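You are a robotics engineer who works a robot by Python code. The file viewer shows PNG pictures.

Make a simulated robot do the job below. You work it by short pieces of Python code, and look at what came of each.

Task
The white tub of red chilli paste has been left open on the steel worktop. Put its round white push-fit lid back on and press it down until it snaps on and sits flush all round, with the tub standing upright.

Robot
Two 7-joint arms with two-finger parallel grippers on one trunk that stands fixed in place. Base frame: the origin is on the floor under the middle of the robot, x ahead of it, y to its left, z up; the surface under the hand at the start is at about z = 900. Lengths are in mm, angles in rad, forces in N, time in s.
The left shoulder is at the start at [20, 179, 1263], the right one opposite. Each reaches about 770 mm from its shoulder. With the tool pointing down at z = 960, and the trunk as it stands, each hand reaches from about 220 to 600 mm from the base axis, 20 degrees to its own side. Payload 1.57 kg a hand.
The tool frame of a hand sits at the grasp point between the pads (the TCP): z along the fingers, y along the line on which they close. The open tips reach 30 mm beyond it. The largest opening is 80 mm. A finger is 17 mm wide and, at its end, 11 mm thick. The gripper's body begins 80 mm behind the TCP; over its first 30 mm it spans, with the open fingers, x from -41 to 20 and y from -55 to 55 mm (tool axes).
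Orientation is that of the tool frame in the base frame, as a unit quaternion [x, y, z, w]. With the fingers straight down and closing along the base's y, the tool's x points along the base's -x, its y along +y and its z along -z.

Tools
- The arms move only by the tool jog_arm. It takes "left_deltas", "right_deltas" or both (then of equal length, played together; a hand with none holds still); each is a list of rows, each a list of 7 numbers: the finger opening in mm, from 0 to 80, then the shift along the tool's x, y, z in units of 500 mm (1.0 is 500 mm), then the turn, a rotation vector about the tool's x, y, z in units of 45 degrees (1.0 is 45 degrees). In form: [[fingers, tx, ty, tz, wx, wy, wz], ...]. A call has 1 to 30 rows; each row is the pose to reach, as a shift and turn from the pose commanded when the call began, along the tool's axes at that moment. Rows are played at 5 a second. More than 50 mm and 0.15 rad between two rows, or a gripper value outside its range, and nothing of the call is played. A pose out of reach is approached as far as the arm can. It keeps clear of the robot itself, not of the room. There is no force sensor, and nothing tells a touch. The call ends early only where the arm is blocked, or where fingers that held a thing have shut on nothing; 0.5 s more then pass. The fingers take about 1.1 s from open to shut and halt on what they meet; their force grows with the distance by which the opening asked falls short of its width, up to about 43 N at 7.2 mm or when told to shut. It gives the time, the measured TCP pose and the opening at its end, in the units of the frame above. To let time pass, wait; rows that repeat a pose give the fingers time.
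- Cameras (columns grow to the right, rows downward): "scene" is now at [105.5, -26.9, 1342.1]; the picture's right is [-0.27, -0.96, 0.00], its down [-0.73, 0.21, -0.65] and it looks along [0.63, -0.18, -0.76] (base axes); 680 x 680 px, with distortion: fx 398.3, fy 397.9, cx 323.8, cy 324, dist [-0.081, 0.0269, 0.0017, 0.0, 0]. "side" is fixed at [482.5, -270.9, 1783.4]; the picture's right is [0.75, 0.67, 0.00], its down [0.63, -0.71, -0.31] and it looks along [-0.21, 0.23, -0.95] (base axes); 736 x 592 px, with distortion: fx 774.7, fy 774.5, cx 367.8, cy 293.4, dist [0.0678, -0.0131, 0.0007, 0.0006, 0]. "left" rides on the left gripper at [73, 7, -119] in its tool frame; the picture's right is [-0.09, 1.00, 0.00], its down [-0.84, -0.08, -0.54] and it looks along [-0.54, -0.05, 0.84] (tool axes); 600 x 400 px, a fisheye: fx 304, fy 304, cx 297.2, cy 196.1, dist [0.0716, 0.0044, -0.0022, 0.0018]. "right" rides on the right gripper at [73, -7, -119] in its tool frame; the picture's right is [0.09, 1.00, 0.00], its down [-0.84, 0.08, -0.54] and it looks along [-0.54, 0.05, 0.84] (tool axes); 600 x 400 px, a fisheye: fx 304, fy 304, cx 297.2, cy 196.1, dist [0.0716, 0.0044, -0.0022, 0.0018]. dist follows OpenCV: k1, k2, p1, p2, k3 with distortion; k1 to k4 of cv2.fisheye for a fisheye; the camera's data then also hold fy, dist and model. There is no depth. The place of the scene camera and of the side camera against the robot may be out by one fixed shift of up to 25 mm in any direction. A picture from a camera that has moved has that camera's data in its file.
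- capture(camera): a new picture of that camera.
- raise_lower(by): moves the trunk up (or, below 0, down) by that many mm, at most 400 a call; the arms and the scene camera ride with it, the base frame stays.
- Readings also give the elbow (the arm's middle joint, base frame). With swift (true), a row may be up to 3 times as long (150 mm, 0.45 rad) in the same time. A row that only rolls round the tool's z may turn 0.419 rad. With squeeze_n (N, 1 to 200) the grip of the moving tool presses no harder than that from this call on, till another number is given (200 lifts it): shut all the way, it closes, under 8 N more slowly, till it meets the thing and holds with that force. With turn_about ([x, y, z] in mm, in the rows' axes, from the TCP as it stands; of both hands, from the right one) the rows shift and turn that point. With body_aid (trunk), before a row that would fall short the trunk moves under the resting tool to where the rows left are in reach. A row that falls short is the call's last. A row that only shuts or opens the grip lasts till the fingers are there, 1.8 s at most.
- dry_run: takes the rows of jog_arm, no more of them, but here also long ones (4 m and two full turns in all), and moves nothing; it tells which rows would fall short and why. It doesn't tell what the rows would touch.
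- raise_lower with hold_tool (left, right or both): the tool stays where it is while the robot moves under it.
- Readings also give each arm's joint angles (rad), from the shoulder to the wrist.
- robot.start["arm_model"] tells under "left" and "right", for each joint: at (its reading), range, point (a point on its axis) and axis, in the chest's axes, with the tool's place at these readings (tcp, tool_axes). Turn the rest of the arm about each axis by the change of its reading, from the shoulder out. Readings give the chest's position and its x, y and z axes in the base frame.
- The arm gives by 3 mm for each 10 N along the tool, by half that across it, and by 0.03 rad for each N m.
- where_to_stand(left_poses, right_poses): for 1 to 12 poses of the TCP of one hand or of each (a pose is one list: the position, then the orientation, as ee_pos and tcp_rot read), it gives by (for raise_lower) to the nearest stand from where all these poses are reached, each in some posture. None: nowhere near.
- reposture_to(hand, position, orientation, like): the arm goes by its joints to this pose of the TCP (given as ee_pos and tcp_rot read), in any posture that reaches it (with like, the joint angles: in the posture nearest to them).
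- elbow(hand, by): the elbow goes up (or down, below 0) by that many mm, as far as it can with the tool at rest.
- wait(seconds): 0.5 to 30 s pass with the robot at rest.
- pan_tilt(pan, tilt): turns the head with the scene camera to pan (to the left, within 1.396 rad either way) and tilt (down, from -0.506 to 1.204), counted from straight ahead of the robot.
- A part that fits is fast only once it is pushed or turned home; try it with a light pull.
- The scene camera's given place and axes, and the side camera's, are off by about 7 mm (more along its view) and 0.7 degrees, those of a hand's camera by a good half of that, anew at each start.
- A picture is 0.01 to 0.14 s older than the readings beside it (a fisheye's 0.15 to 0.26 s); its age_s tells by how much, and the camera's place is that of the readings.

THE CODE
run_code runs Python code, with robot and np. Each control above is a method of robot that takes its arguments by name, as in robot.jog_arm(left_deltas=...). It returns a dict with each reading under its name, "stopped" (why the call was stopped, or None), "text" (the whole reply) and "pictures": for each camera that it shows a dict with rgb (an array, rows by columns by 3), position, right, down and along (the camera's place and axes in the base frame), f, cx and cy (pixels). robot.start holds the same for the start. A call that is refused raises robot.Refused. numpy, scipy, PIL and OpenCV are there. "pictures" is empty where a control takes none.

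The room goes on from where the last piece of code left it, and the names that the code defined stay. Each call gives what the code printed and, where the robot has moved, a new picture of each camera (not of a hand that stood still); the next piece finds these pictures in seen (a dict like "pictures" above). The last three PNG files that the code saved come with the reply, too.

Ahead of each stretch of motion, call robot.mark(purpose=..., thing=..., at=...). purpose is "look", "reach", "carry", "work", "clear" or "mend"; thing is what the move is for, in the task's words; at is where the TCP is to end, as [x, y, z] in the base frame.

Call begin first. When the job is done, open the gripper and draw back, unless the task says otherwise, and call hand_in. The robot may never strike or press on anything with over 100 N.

Request:
begin()

```text
The code runs in /workdir/runs/start0.
time: 0.0
left_ee_pos: [394.1, 71.5, 1171.0]
left_tcp_rot: [-0.002, 1.0, 0.0, -0.001]
left_finger_gap: 80.2
left_joint angles: [1.796, 0.546, -1.464, 1.724, 1.799, -1.759, 1.211]
left_elbow: [276.0, 308.2, 1325.6]
right_ee_pos: [275.8, -197.7, 1161.3]
right_tcp_rot: [0.0, 1.0, 0.0, 0.0]
right_finger_gap: 79.7
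right_joint angles: [1.421, 1.065, -0.941, 2.311, -1.272, 1.984, -1.855]
right_elbow: [180.7, -421.9, 1255.3]
trunk travel left (down, up): [-316.0, 254.0]
chest position: [-0.3, 0.4, 1263.5]
chest axes: [[1.0, 0.0004, 0.0], [-0.0004, 1.0, 0.0], [0.0, 0.0, 1.0]]
head pan, tilt: [-0.276, 0.86]
at 0 s; pictures: scene, right, left, side
```

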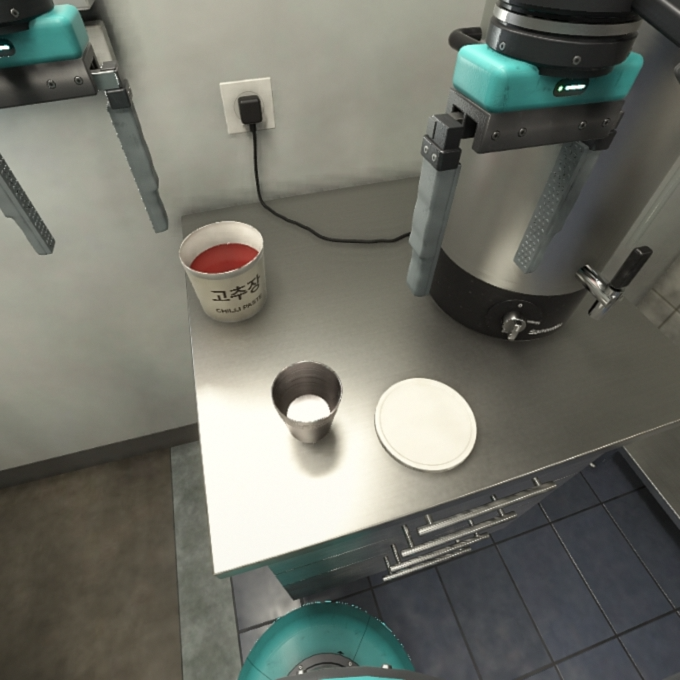

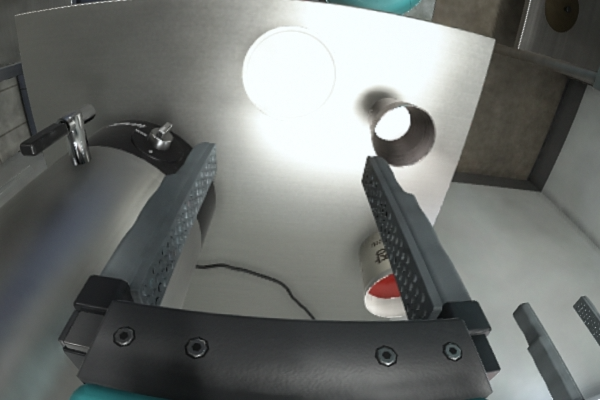

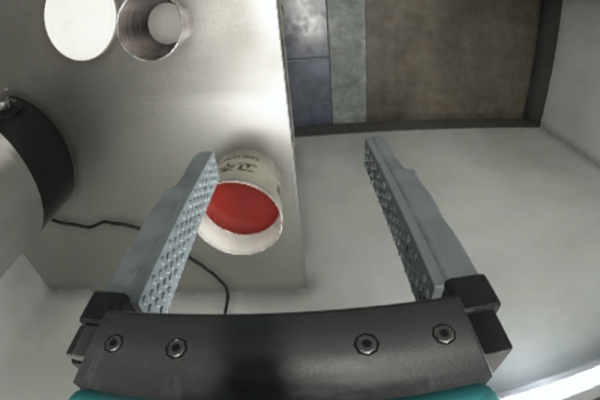

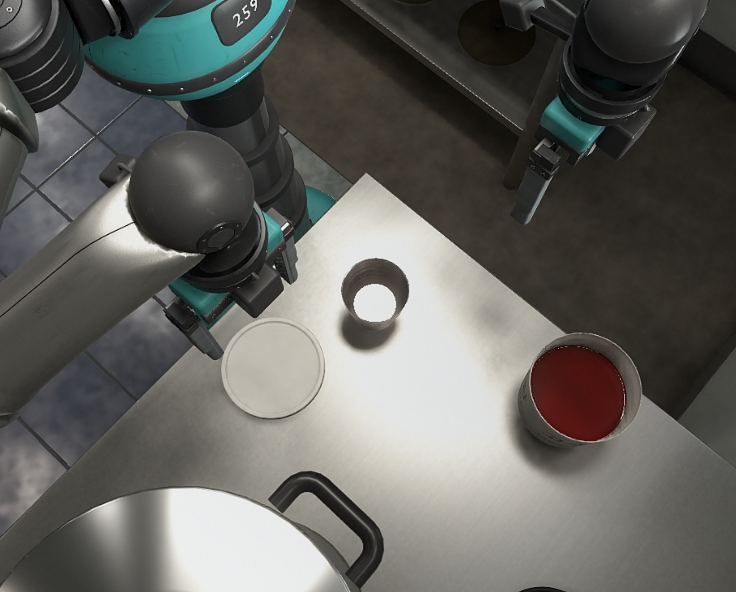

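```python
import cv2, json
from PIL import Image
S=robot.start
print(S.keys())
for k,v in S['pictures'].items():
    print(k,{a:(b if a!='rgb' else b.shape) for a,b in v.items()})
print(S['arm_model'])
def crop(p,x0,y0,x1,y1,s,name):
    im=Image.fromarray(p['rgb'][y0:y1,x0:x1]).resize(((x1-x0)*s,(y1-y0)*s),Image.BICUBIC); im.save(name)
P=S['pictures']
crop(P['scene'],350,355,510,495,6,'a.png')
crop(P['side'],200,295,350,440,6,'b.png')
crop(P['scene'],160,200,290,340,6,'c.png')
```

```text
dict_keys(['stopped', 'text', 'time', 'left_ee_pos', 'left_tcp_rot', 'left_finger_gap', 'left_joint angles', 'left_elbow', 'right_ee_pos', 'right_tcp_rot', 'right_finger_gap', 'right_joint angles', 'right_elbow', 'trunk travel left (down, up)', 'chest position', 'chest axes', 'head pan, tilt', 'pictures', 'arm_model'])
scene {'position': array([ 105.5,  -26.9, 1342.1]), 'right': array([-0.2712, -0.9625,  0.    ]), 'down': array([-0.7302,  0.2057, -0.6516]), 'along': array([ 0.6272, -0.1767, -0.7586]), 'f': 398.3, 'cx': 323.8, 'cy': 324.0, 'fy': 397.9, 'dist': array([-0.081 ,  0.0269,  0.0017,  0.    ,  0.    ]), 'model': 'radial', 'age_s': 0.039, 'rgb': (680, 680, 3)}
right {'position': array([ 202.3, -203.4, 1280.1]), 'right': array([-9.140e-02,  9.958e-01, -2.000e-04]), 'down': array([0.8369, 0.0768, 0.5419]), 'along': array([ 0.5397,  0.0494, -0.8404]), 'f': 304.0, 'cx': 297.2, 'cy': 196.1, 'fy': 304.0, 'dist': array([ 0.0716,  0.0044, -0.0022,  0.0018]), 'model': 'fisheye', 'age_s': 0.243, 'rgb': (400, 600, 3)}
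left {'position': array([ 320.6,   77.6, 1289.2]), 'right': array([ 0.0887,  0.9961, -0.0012]), 'down': array([ 0.8368, -0.0738,  0.5425]), 'along': array([ 0.5403, -0.049 , -0.84  ]), 'f': 304.0, 'cx': 297.2, 'cy': 196.1, 'fy': 304.0, 'dist': array([ 0.0716,  0.0044, -0.0022,  0.0018]), 'model': 'fisheye', 'age_s': 0.167, 'rgb': (400, 600, 3)}
side {'position': array([ 482.5, -270.9, 1783.4]), 'right': array([0.7455, 0.6665, 0.    ]), 'down': array([ 0.6341, -0.7093, -0.3081]), 'along': array([-0.2053,  0.2297, -0.9514]), 'f': 774.7, 'cx': 367.8, 'cy': 293.4, 'fy': 774.5, 'dist': array([ 0.0678, -0.0131,  0.0007,  0.0006,  0.    ]), 'model': 'radial', 'age_s': 0.039, 'rgb': (592, 736, 3)}
{'left': {'at': [1.79594, 0.54716, -1.46346, 1.72386, 1.79926, -1.75947, 1.21126], 'range': [[-1.15192, 2.96706], [-0.40143, 2.56563], [-2.56563, 2.56563], [0.03491, 2.51327], [-2.86234, 2.86234], [-2.00713, 2.00713], [-3.00197, 3.00197]], 'point': [[20.0, 113.2, 0.0], [20.0, 179.2, 0.0], [92.7, 224.7, 16.7], [276.0, 306.7, 61.7], [331.3, 238.5, 84.2], [394.9, 70.7, 118.6], [394.8, 70.6, 63.6]], 'axis': [[0.0, -1.0, 0.0], [-0.2232, 0.0, 0.9748], [-0.8325, -0.5202, -0.1906], [0.2762, -0.0914, -0.9567], [-0.3477, 0.9185, -0.1882], [-0.9353, -0.354, 0.0005], [0.0002, 0.0008, 1.0]], 'slides': [False, False, False, False, False, False, False], 'tcp': [394.8, 70.5, -91.4], 'tool_axes': [[-1.0, -0.0024, 0.0002], [-0.0024, 1.0, -0.0008], [-0.0002, -0.0008, -1.0]]}, 'right': {'at': [1.42087, 1.06448, -0.93986, 2.31151, -1.27252, 1.98357, -1.85476], 'range': [[-1.15192, 2.96706], [-0.40143, 2.56563], [-2.56563, 2.56563], [0.03491, 2.51327], [-2.86234, 2.86234], [-2.00713, 2.00713], [-3.00197, 3.00197]], 'point': [[20.0, -113.2, 0.0], [20.0, -179.2, 0.0], [61.9, -255.6, -6.3], [181.9, -422.8, -7.6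], [229.0, -358.0, 34.6], [276.0, -197.3, 108.0], [276.0, -197.3, 53.0]], 'axis': [[0.0, -1.0, 0.0], [-0.1493, 0.0, -0.9888], [0.4795, -0.8745, -0.0724], [-0.3895, -0.2861, 0.8755], [0.2567, 0.8791, 0.4015], [-0.9599, 0.2803, 0.0001], [0.0, 0.0003, -1.0]], 'slides': [False, False, False, False, False, False, False], 'tcp': [275.9, -197.2, -102.0], 'tool_axes': [[-1.0, 0.0, 0.0], [0.0, 1.0, 0.0003], [0.0, 0.0003, -1.0]]}}
at 0 s; pictures: a.png, b.png, c.png
```

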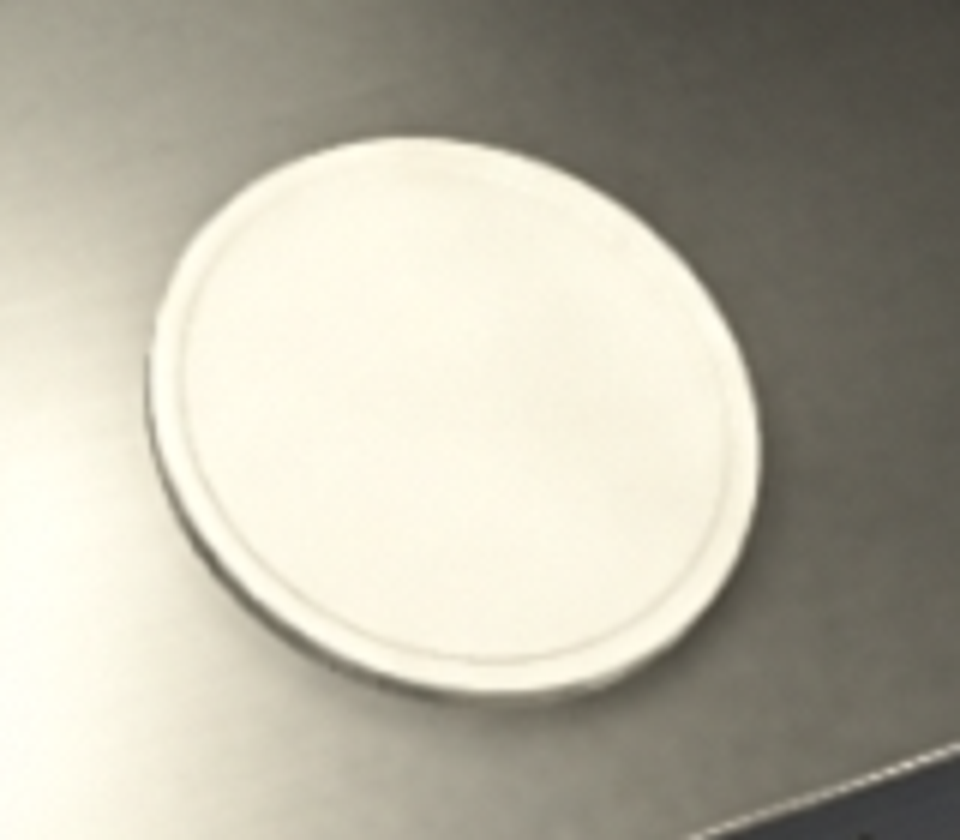

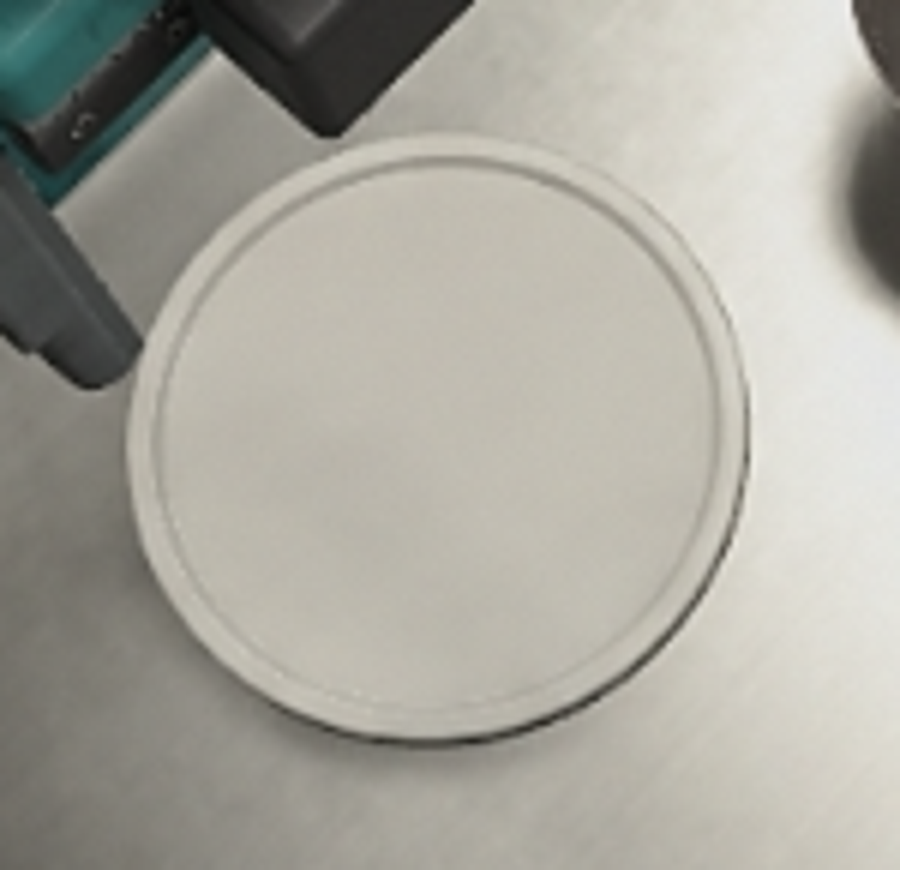

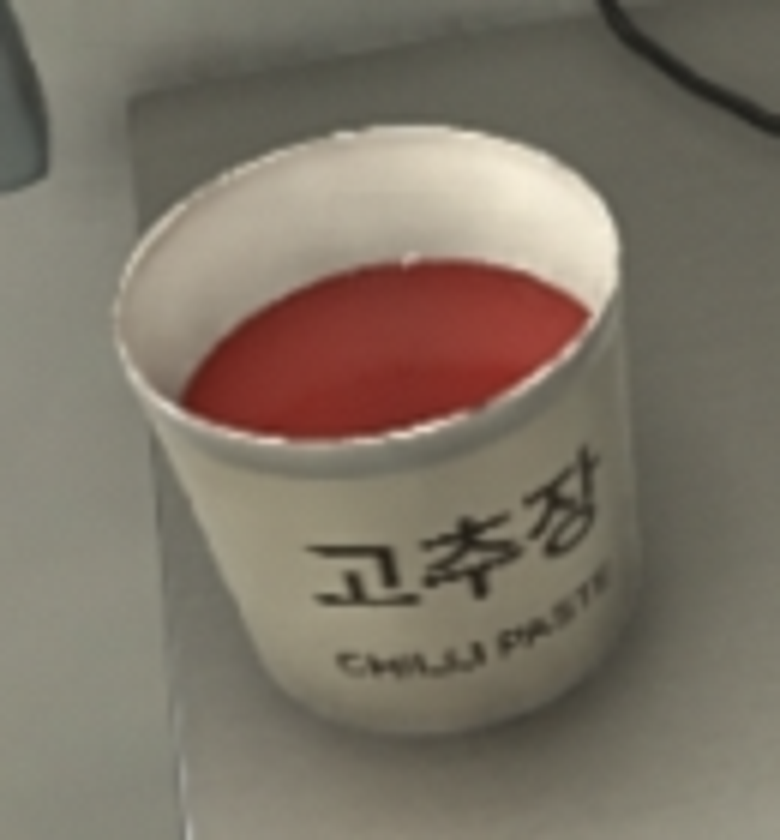

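```python
crop(P['side'],500,315,660,470,6,'a.png')
crop(P['right'],220,5,460,185,4,'b.png')
crop(P['left'],30,0,330,280,3,'c.png')
def K(p): return np.array([[p['f'],0,p['cx']],[0,p['fy'],p['cy']],[0,0,1.]])
def RM(p):
    R=np.array([p['right'],p['down'],p['along']],float).T
    u,s,vt=np.linalg.svd(R); return u@vt
def rays(p,uv):
    uv=np.array(uv,float).reshape(-1,1,2)
    if p['model']=='fisheye': n=cv2.fisheye.undistortPoints(uv,K(p),np.array(p['dist'],float))
    else: n=cv2.undistortPointsIter(uv,K(p),np.array(p['dist'],float),None,None,(3,100,1e-9))
    n=n.reshape(-1,2); d=np.c_[n,np.ones(len(n))]@RM(p).T
    return d/np.linalg.norm(d,axis=1)[:,None]
def onz(p,uv,z):
    d=rays(p,uv); o=np.array(p['position']); return o+d*((z-o[2])/d[:,2])[:,None]
def proj(p,X):
    X=(np.array(X,float).reshape(-1,3)-p['position'])@RM(p)
    if p['model']=='fisheye':
        r=np.hypot(X[:,0],X[:,1]); th=np.arctan2(r,X[:,2]); k=p['dist']
        td=th*(1+k[0]*th**2+k[1]*th**4+k[2]*th**6+k[3]*th**8)
        return np.c_[p['f']*td*X[:,0]/r+p['cx'],p['fy']*td*X[:,1]/r+p['cy']]
    return cv2.projectPoints(X,np.zeros(3),np.zeros(3),K(p),np.array(p['dist'],float))[0].reshape(-1,2)
print(onz(P['scene'],[[375,420],[477,430],[420,378],[435,470]],908))
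print(onz(P['side'],[[221,368],[324,368],[273,317],[273,418]],908))
print(onz(P['scene'],[[214,573],[181,216],[630,437]],900))
print(onz(P['side'],[[366,172],[736,465],[66,470]],900))
print(onz(P['right'],[[495,40],[17,15]],900))
print(onz(P['left'],[[305,288]],900))
```

```text
[[ 302.13230644 -145.88375655  908.        ]
 [ 255.86337197 -257.86848116  908.        ]
 [ 342.0280724  -222.81454242  908.        ]
 [ 226.27329423 -188.6425104   908.        ]]
[[ 227.88175213 -239.08897962  908.        ]
 [ 316.14935592 -160.44146108  908.        ]
 [ 229.95265095 -155.53143332  908.        ]
 [ 312.27861906 -240.65653135  908.        ]]
[[ 192.95844949   59.33824083  900.        ]
 [ 814.60663628   62.81877352  900.        ]
 [ 195.27152175 -440.45171685  900.        ]]
[[ 182.88067573   60.84182641  900.        ]
 [ 725.87761763   64.40111566  900.        ]
 [ 180.01230939 -432.17294024  900.        ]]
[[ 183.47448694   51.99665738  900.        ]
 [ 181.59123712 -599.65505842  900.        ]]
[[784.99507256  51.10707182 900.        ]]
at 0 s; pictures: a.png, b.png, c.png
```

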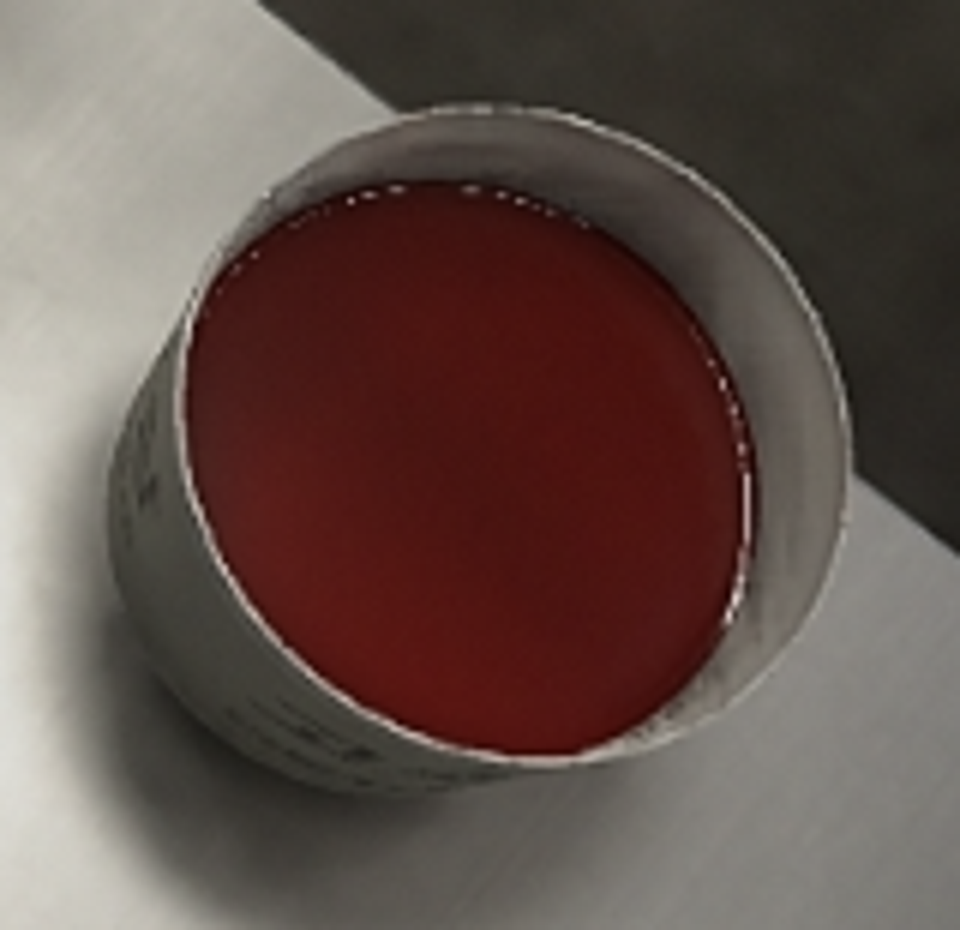

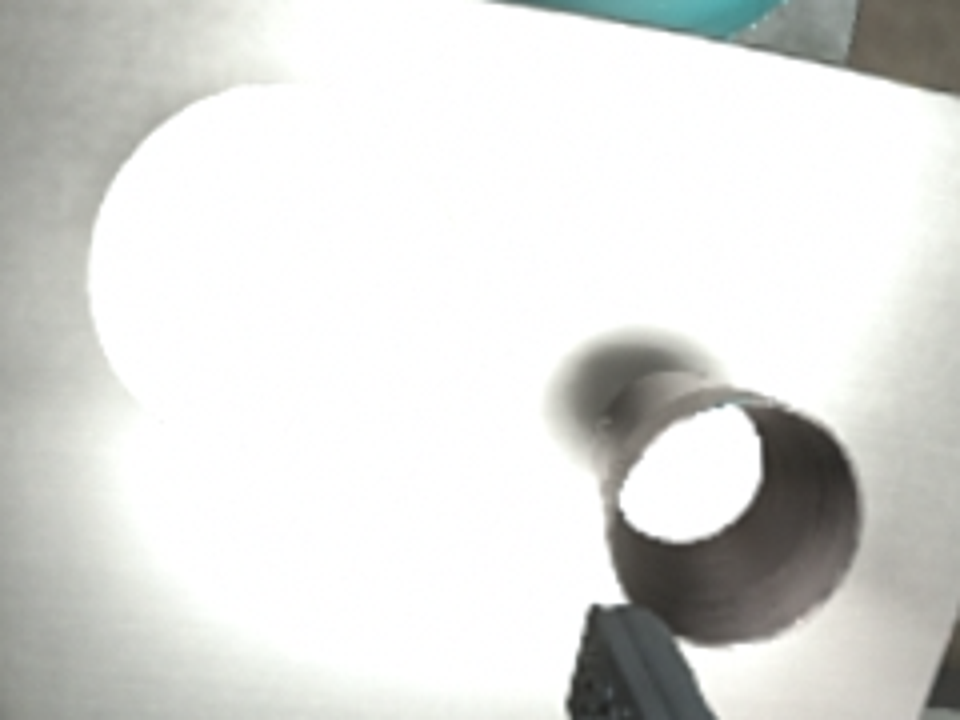

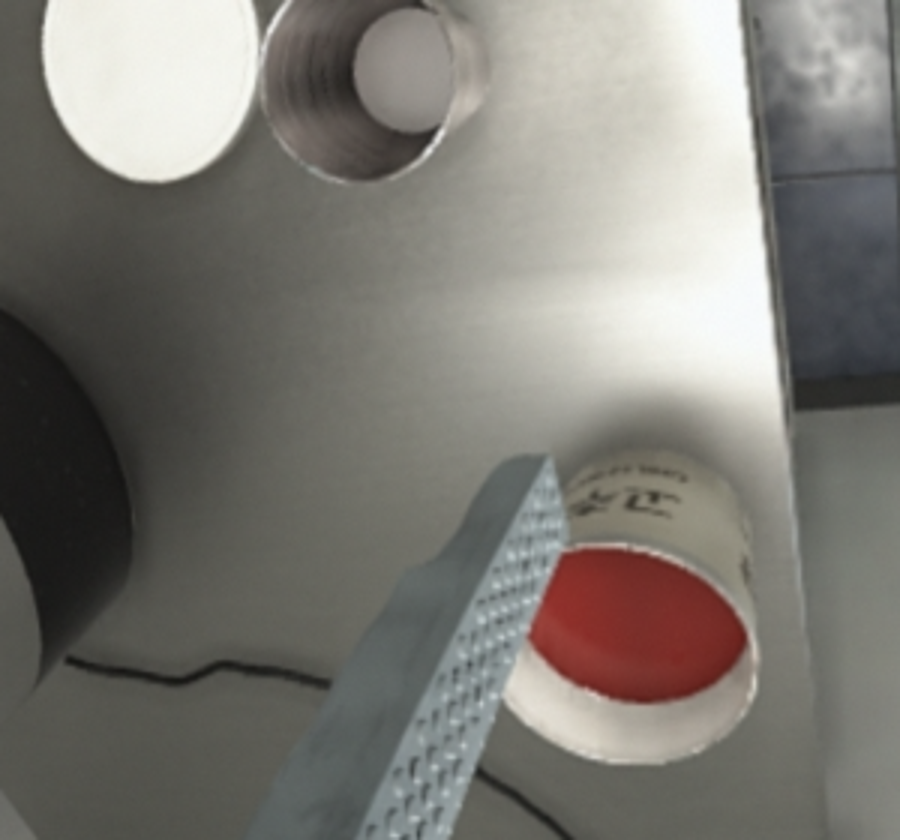

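```python
C={}
for c in ['scene','side','left','right']:
    ims=[]
    for i in range(4):
        r=robot.capture(camera=c); ims.append(r['pictures'][c]['rgb'].astype(float))
    C[c]=dict(r['pictures'][c]); C[c]['rgb']=np.mean(ims,0).round().astype(np.uint8)
    print(c,np.std(ims,0).mean(),C[c]['position'],r.get('time'))
def crop(p,x0,y0,x1,y1,s,name,gam=1.0,lo=0,hi=255):
    a=p['rgb'][y0:y1,x0:x1].astype(float); a=np.clip((a-lo)/(hi-lo),0,1)**gam*255
    im=Image.fromarray(a.astype(np.uint8)).resize(((x1-x0)*s,(y1-y0)*s),Image.BICUBIC); im.save(name)
crop(C['right'],0,0,600,400,2,'a.png')
crop(C['scene'],200,400,680,680,2,'b.png',0.7)
crop(C['scene'],365,410,445,485,12,'c.png')
```

```text
scene 0.605046199523992 [ 105.5  -26.9 1342.1] None
side 0.6026396024406303 [ 482.5 -270.9 1783.4] None
left 1.2513659474855903 [ 320.6   77.6 1289.2] None
right 3.944066422526853 [ 202.3 -203.4 1280.1] None
at 0 s; pictures: a.png, b.png, c.png
```

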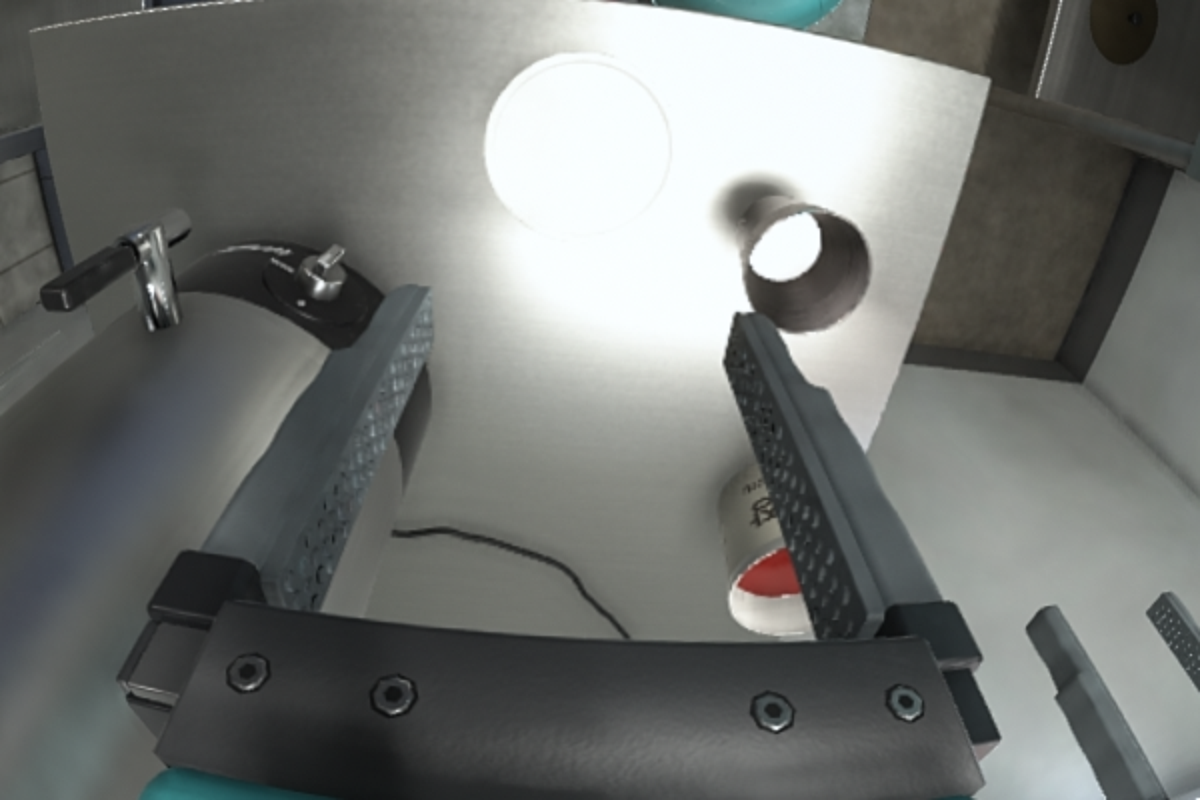

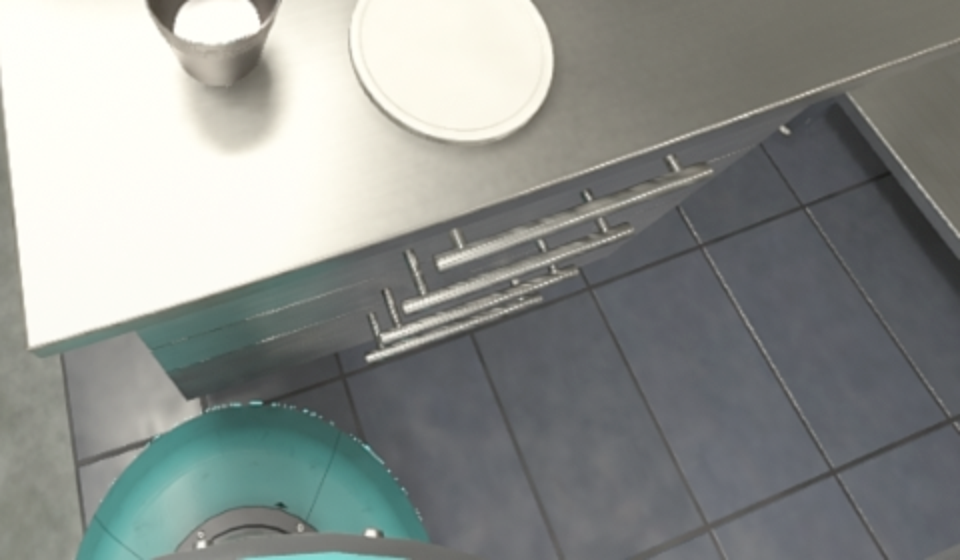

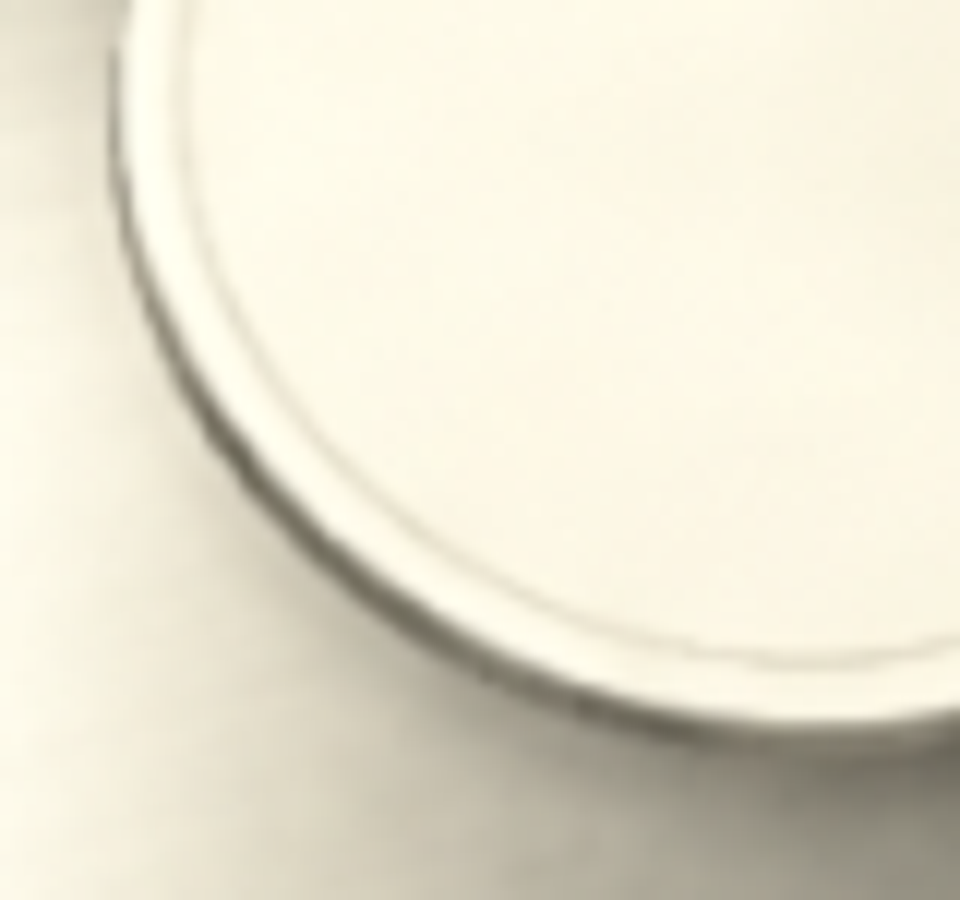

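```python
def tile(items,name,cols=3):
    ims=[]
    for (p,x0,y0,w,s) in items:
        a=np.zeros((w,w,3),np.uint8); src=p['rgb'][max(y0,0):y0+w,max(x0,0):x0+w]
        a[max(-y0,0):max(-y0,0)+src.shape[0],max(-x0,0):max(-x0,0)+src.shape[1]]=src
        im=cv2.resize(a,(w*s,w*s),interpolation=cv2.INTER_CUBIC)
        for t in range((x0+9)//10*10,x0+w,10):
            X=int((t-x0+0.5)*s); cv2.line(im,(X,0),(X,8),(255,255,0),1); cv2.putText(im,str(t),(X-12,20),0,0.4,(255,0,255),1)
            for u in range((y0+9)//10*10,y0+w,10):
                cv2.circle(im,(X,int((u-y0+0.5)*s)),1,(255,0,255),-1)
        for t in range((y0+9)//10*10,y0+w,10):
            Y=int((t-y0+0.5)*s); cv2.line(im,(0,Y),(8,Y),(255,255,0),1); cv2.putText(im,str(t),(10,Y+4),0,0.4,(255,0,255),1)
        ims.append(im)
    while len(ims)%cols: ims.append(np.zeros_like(ims[0]))
    Image.fromarray(np.vstack([np.hstack(ims[i:i+cols]) for i in range(0,len(ims),cols)])).save(name)
tile([(C['scene'],20,215,50,9),(C['scene'],135,195,50,9),(C['scene'],395,255,50,9),(C['scene'],502,232,50,9),(C['side'],500,185,50,9),(C['side'],185,320,50,9)],'a.png')
tile([(C['right'],180,130,50,9),(C['right'],350,145,50,9),(C['right'],500,290,50,9),(C['right'],555,280,50,9),(C['left'],180,140,50,9),(C['left'],350,125,50,9)],'b.png')
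tile([(C['scene'],190,548,50,9),(C['side'],341,150,50,9),(C['right'],470,15,50,9),(C['scene'],160,195,50,9),(C['left'],280,263,50,9),(C['right'],0,0,50,9)],'c.png')
```

```text
at 0 s; pictures: a.png, b.png, c.png
```

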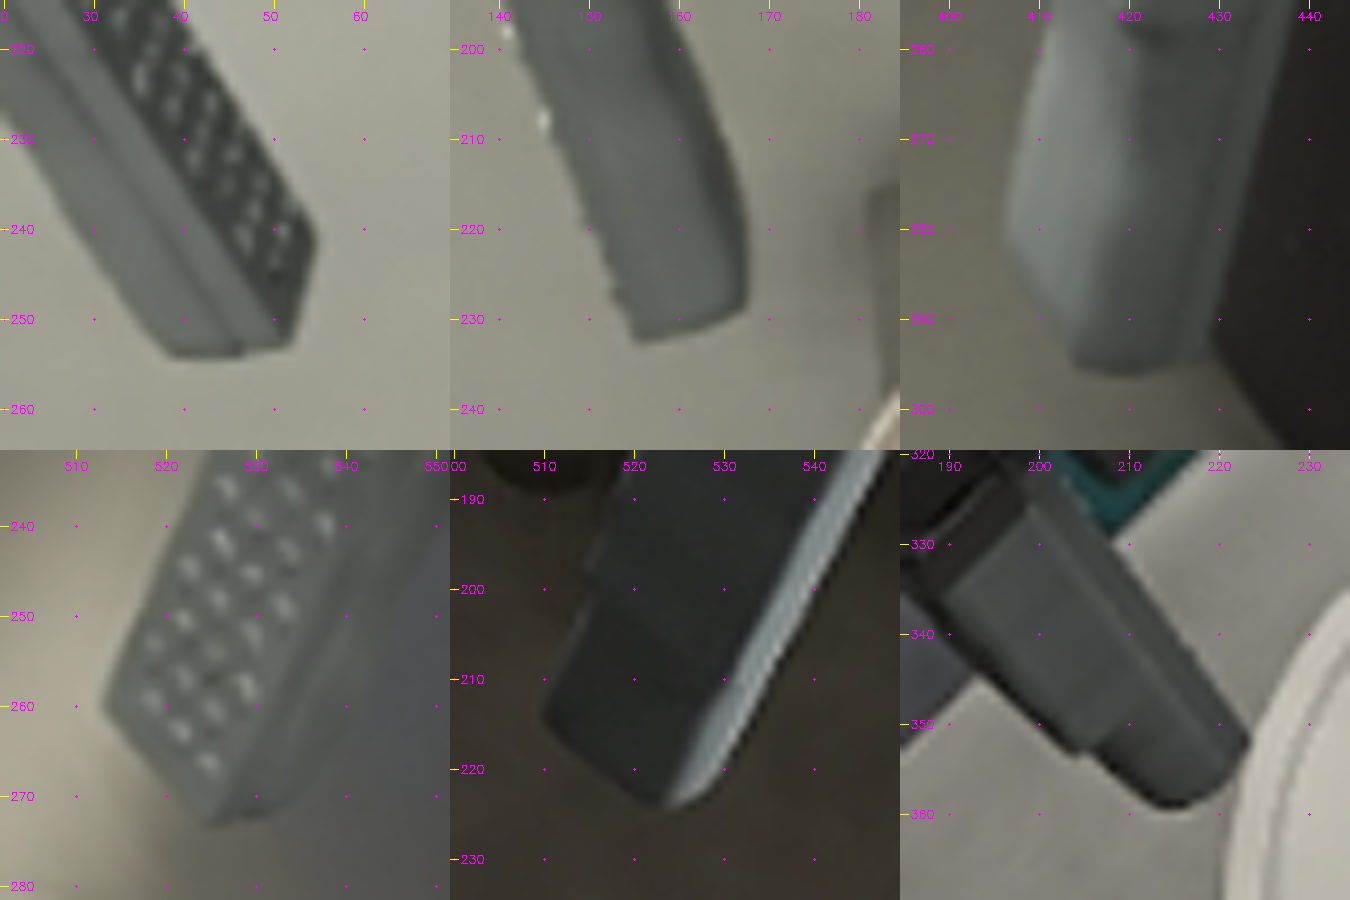

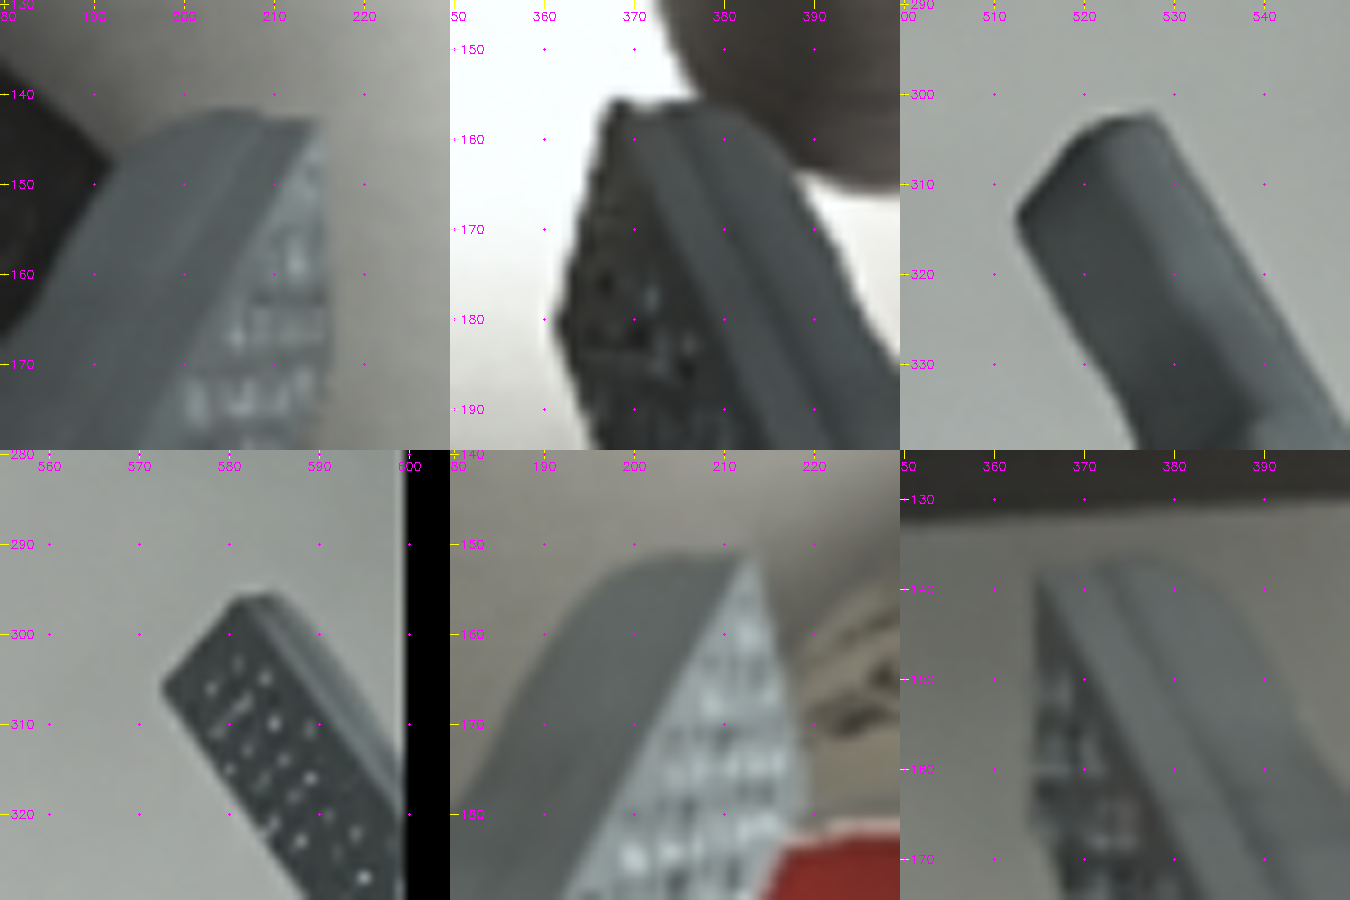

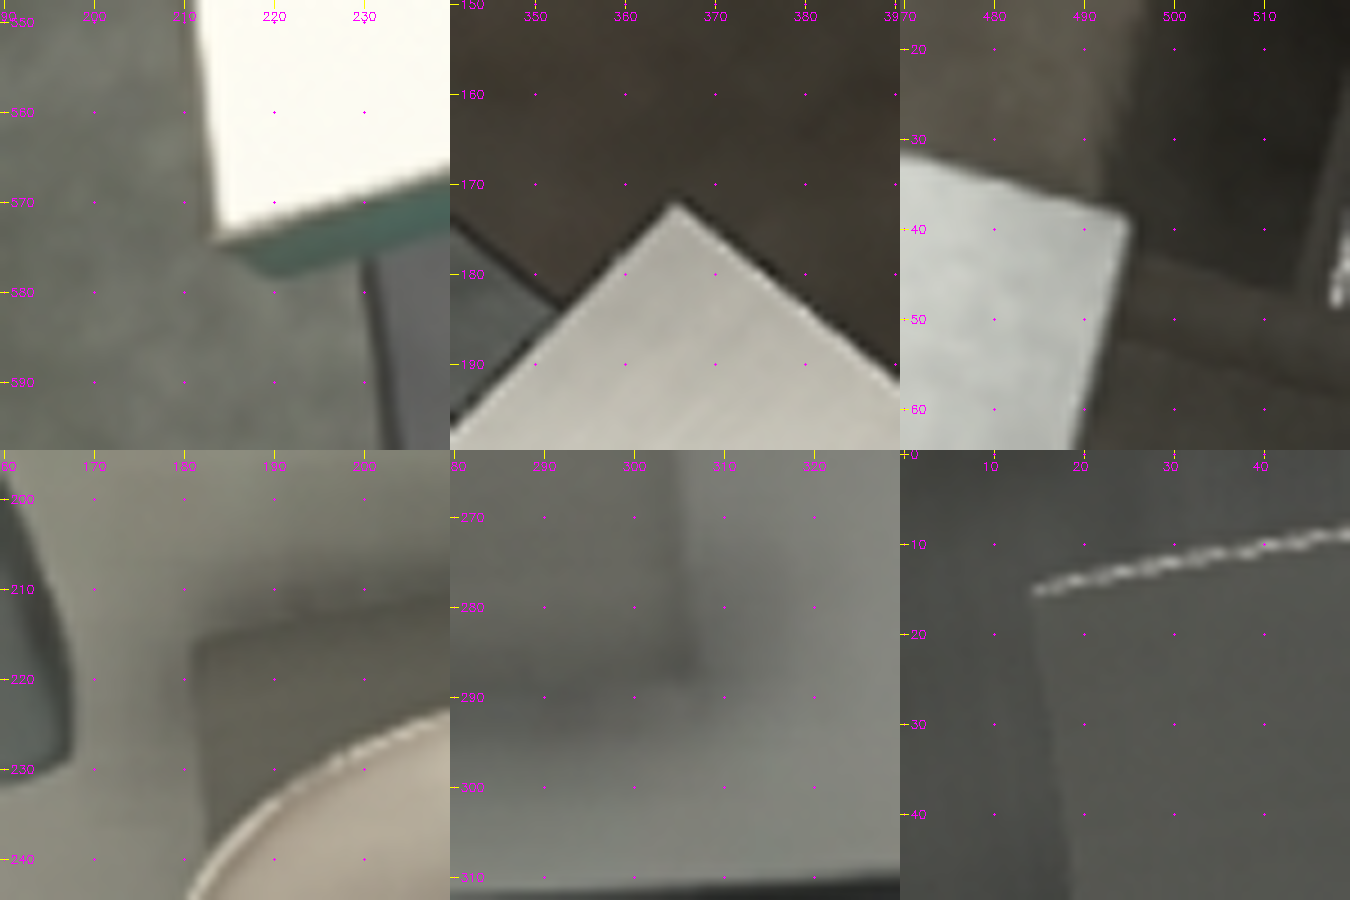

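```python
from scipy.spatial.transform import Rotation as Rot
from scipy.optimize import least_squares
from scipy.ndimage import map_coordinates, gaussian_filter1d
def gray(p): return p['rgb'].astype(float).mean(2)
def refine(p,pts,nrm,mode,rng=2.5,thr=4):
    g=gray(p); t=np.arange(-rng-1,rng+1.01,0.1); out=[]
    for q,n in zip(pts,nrm):
        if not(2<q[0]<g.shape[1]-3 and 2<q[1]<g.shape[0]-3): continue
        s=map_coordinates(g,[q[1]+t*n[1],q[0]+t*n[0]],order=1,mode='nearest'); s=gaussian_filter1d(s,4)
        d=np.gradient(s,t)
        sc={'fall':-d,'rise':d,'abs':abs(d),'ridge':-np.gradient(d,t),'valley':np.gradient(d,t)}[mode][10:-10]
        i=sc.argmax()
        if sc[i]>thr and 0<i<len(sc)-1: out.append(q+t[10+i]*n)
    return np.array(out).reshape(-1,2)
def ell(seed,n=72):
    (cx,cy),(a,b),an=cv2.fitEllipse(np.array(seed,np.float32)); an=np.radians(an)
    t=np.linspace(0,2*np.pi,n,endpoint=False); R=np.array([[np.cos(an),-np.sin(an)],[np.sin(an),np.cos(an)]])
    pts=np.c_[a/2*np.cos(t),b/2*np.sin(t)]@R.T+[cx,cy]; nr=np.c_[np.cos(t)/a,np.sin(t)/b]@R.T
    return pts,nr/np.linalg.norm(nr,axis=1)[:,None]
def fc(pts,x0,y0,s): return (np.array(pts,float)+0.5)/s-0.5+[x0,y0]
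E={}
E['scene','lid']=refine(C['scene'],*ell(fc([[152,380],[410,137],[762,450],[500,692],[250,595],[650,225],[230,220],[680,630]],350,355,6)),'fall')
E['side','lid']=refine(C['side'],*ell(fc([[127,440],[440,131],[745,440],[430,738],[220,660],[650,655],[215,225]],200,295,6)),'fall',1.5)
E['left','lid']=refine(C['left'],*ell(fc([[43,40],[155,183],[260,60],[65,125],[235,135],[250,5],[47,5],[105,168]],30,0,3)),'fall',2)
E['right','lid']=refine(C['right'],*ell(fc([[485,145],[578,53],[672,145],[580,237],[512,80],[510,207]],0,0,2)),'fall',2,3)
E['scene','tub']=refine(C['scene'],*ell(fc([[118,320],[400,128],[618,255],[310,443],[200,190],[540,160],[510,395],[170,405]],160,200,6)),'ridge',1.5)
E['side','tub']=refine(C['side'],*ell(fc([[182,400],[490,107],[850,470],[550,763],[270,195],[760,235],[760,685],[280,650]],500,315,6)),'ridge',1.5)
E['left','tub']=refine(C['left'],*ell(fc([[600,544],[757,660],[630,762],[510,705],[720,585],[720,735],[560,745],[665,553]],30,0,3)),'ridge',1.5)
def line(p,a,b,n=25,mode='abs',rng=3):
    A,B=onz(p,[a,b],900); pts=proj(p,A+np.linspace(0,1,n)[:,None]*(B-A)); d=np.gradient(pts,axis=0); nr=np.c_[d[:,1],-d[:,0]]; nr/=np.linalg.norm(nr,axis=1)[:,None]
    return refine(p,pts,nr,mode,rng)
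E['scene','front']=line(C['scene'],[222,572],[610,444])
E['scene','ledge']=line(C['scene'],[213,565],[194,370])
E['side','front']=np.r_[line(C['side'],[360,177],[302,235],8),line(C['side'],[185,352],[10,527],15)]
E['side','ledge']=np.r_[line(C['side'],[372,177],[555,326],15),line(C['side'],[650,402],[730,465],6)]
E['right','front']=np.r_[line(C['right'],[490,38],[330,3],15)]
E['right','ledge']=line(C['right'],[494,44],[438,215],15)
E['left','ledge']=line(C['left'],[277,5],[291,130],12)
for c,nm in zip(['scene','side','left'],'abc'):
    pass
def show(c,p,E,s=2):
    im=cv2.resize(p['rgb'],None,fx=s,fy=s,interpolation=cv2.INTER_CUBIC)
    for (cc,k),v in E.items():
        if cc==c:
            for q in v: cv2.circle(im,(int((q[0]+.5)*s),int((q[1]+.5)*s)),1,(0,0,255),-1)
    return im
Image.fromarray(show('scene',C['scene'],E)).save('a.png');Image.fromarray(show('side',C['side'],E)).save('b.png')
Image.fromarray(np.vstack([show('left',C['left'],E),show('right',C['right'],E)])).save('c.png')
print({k:len(v) for k,v in E.items()})
```

```text
{('scene', 'lid'): 72, ('side', 'lid'): 72, ('left', 'lid'): 43, ('right', 'lid'): 42, ('scene', 'tub'): 72, ('side', 'tub'): 72, ('left', 'tub'): 64, ('scene', 'front'): 25, ('scene', 'ledge'): 25, ('side', 'front'): 23, ('side', 'ledge'): 21, ('right', 'front'): 15, ('right', 'ledge'): 15, ('left', 'ledge'): 12}
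at 0 s; pictures: a.png, b.png, c.png
```

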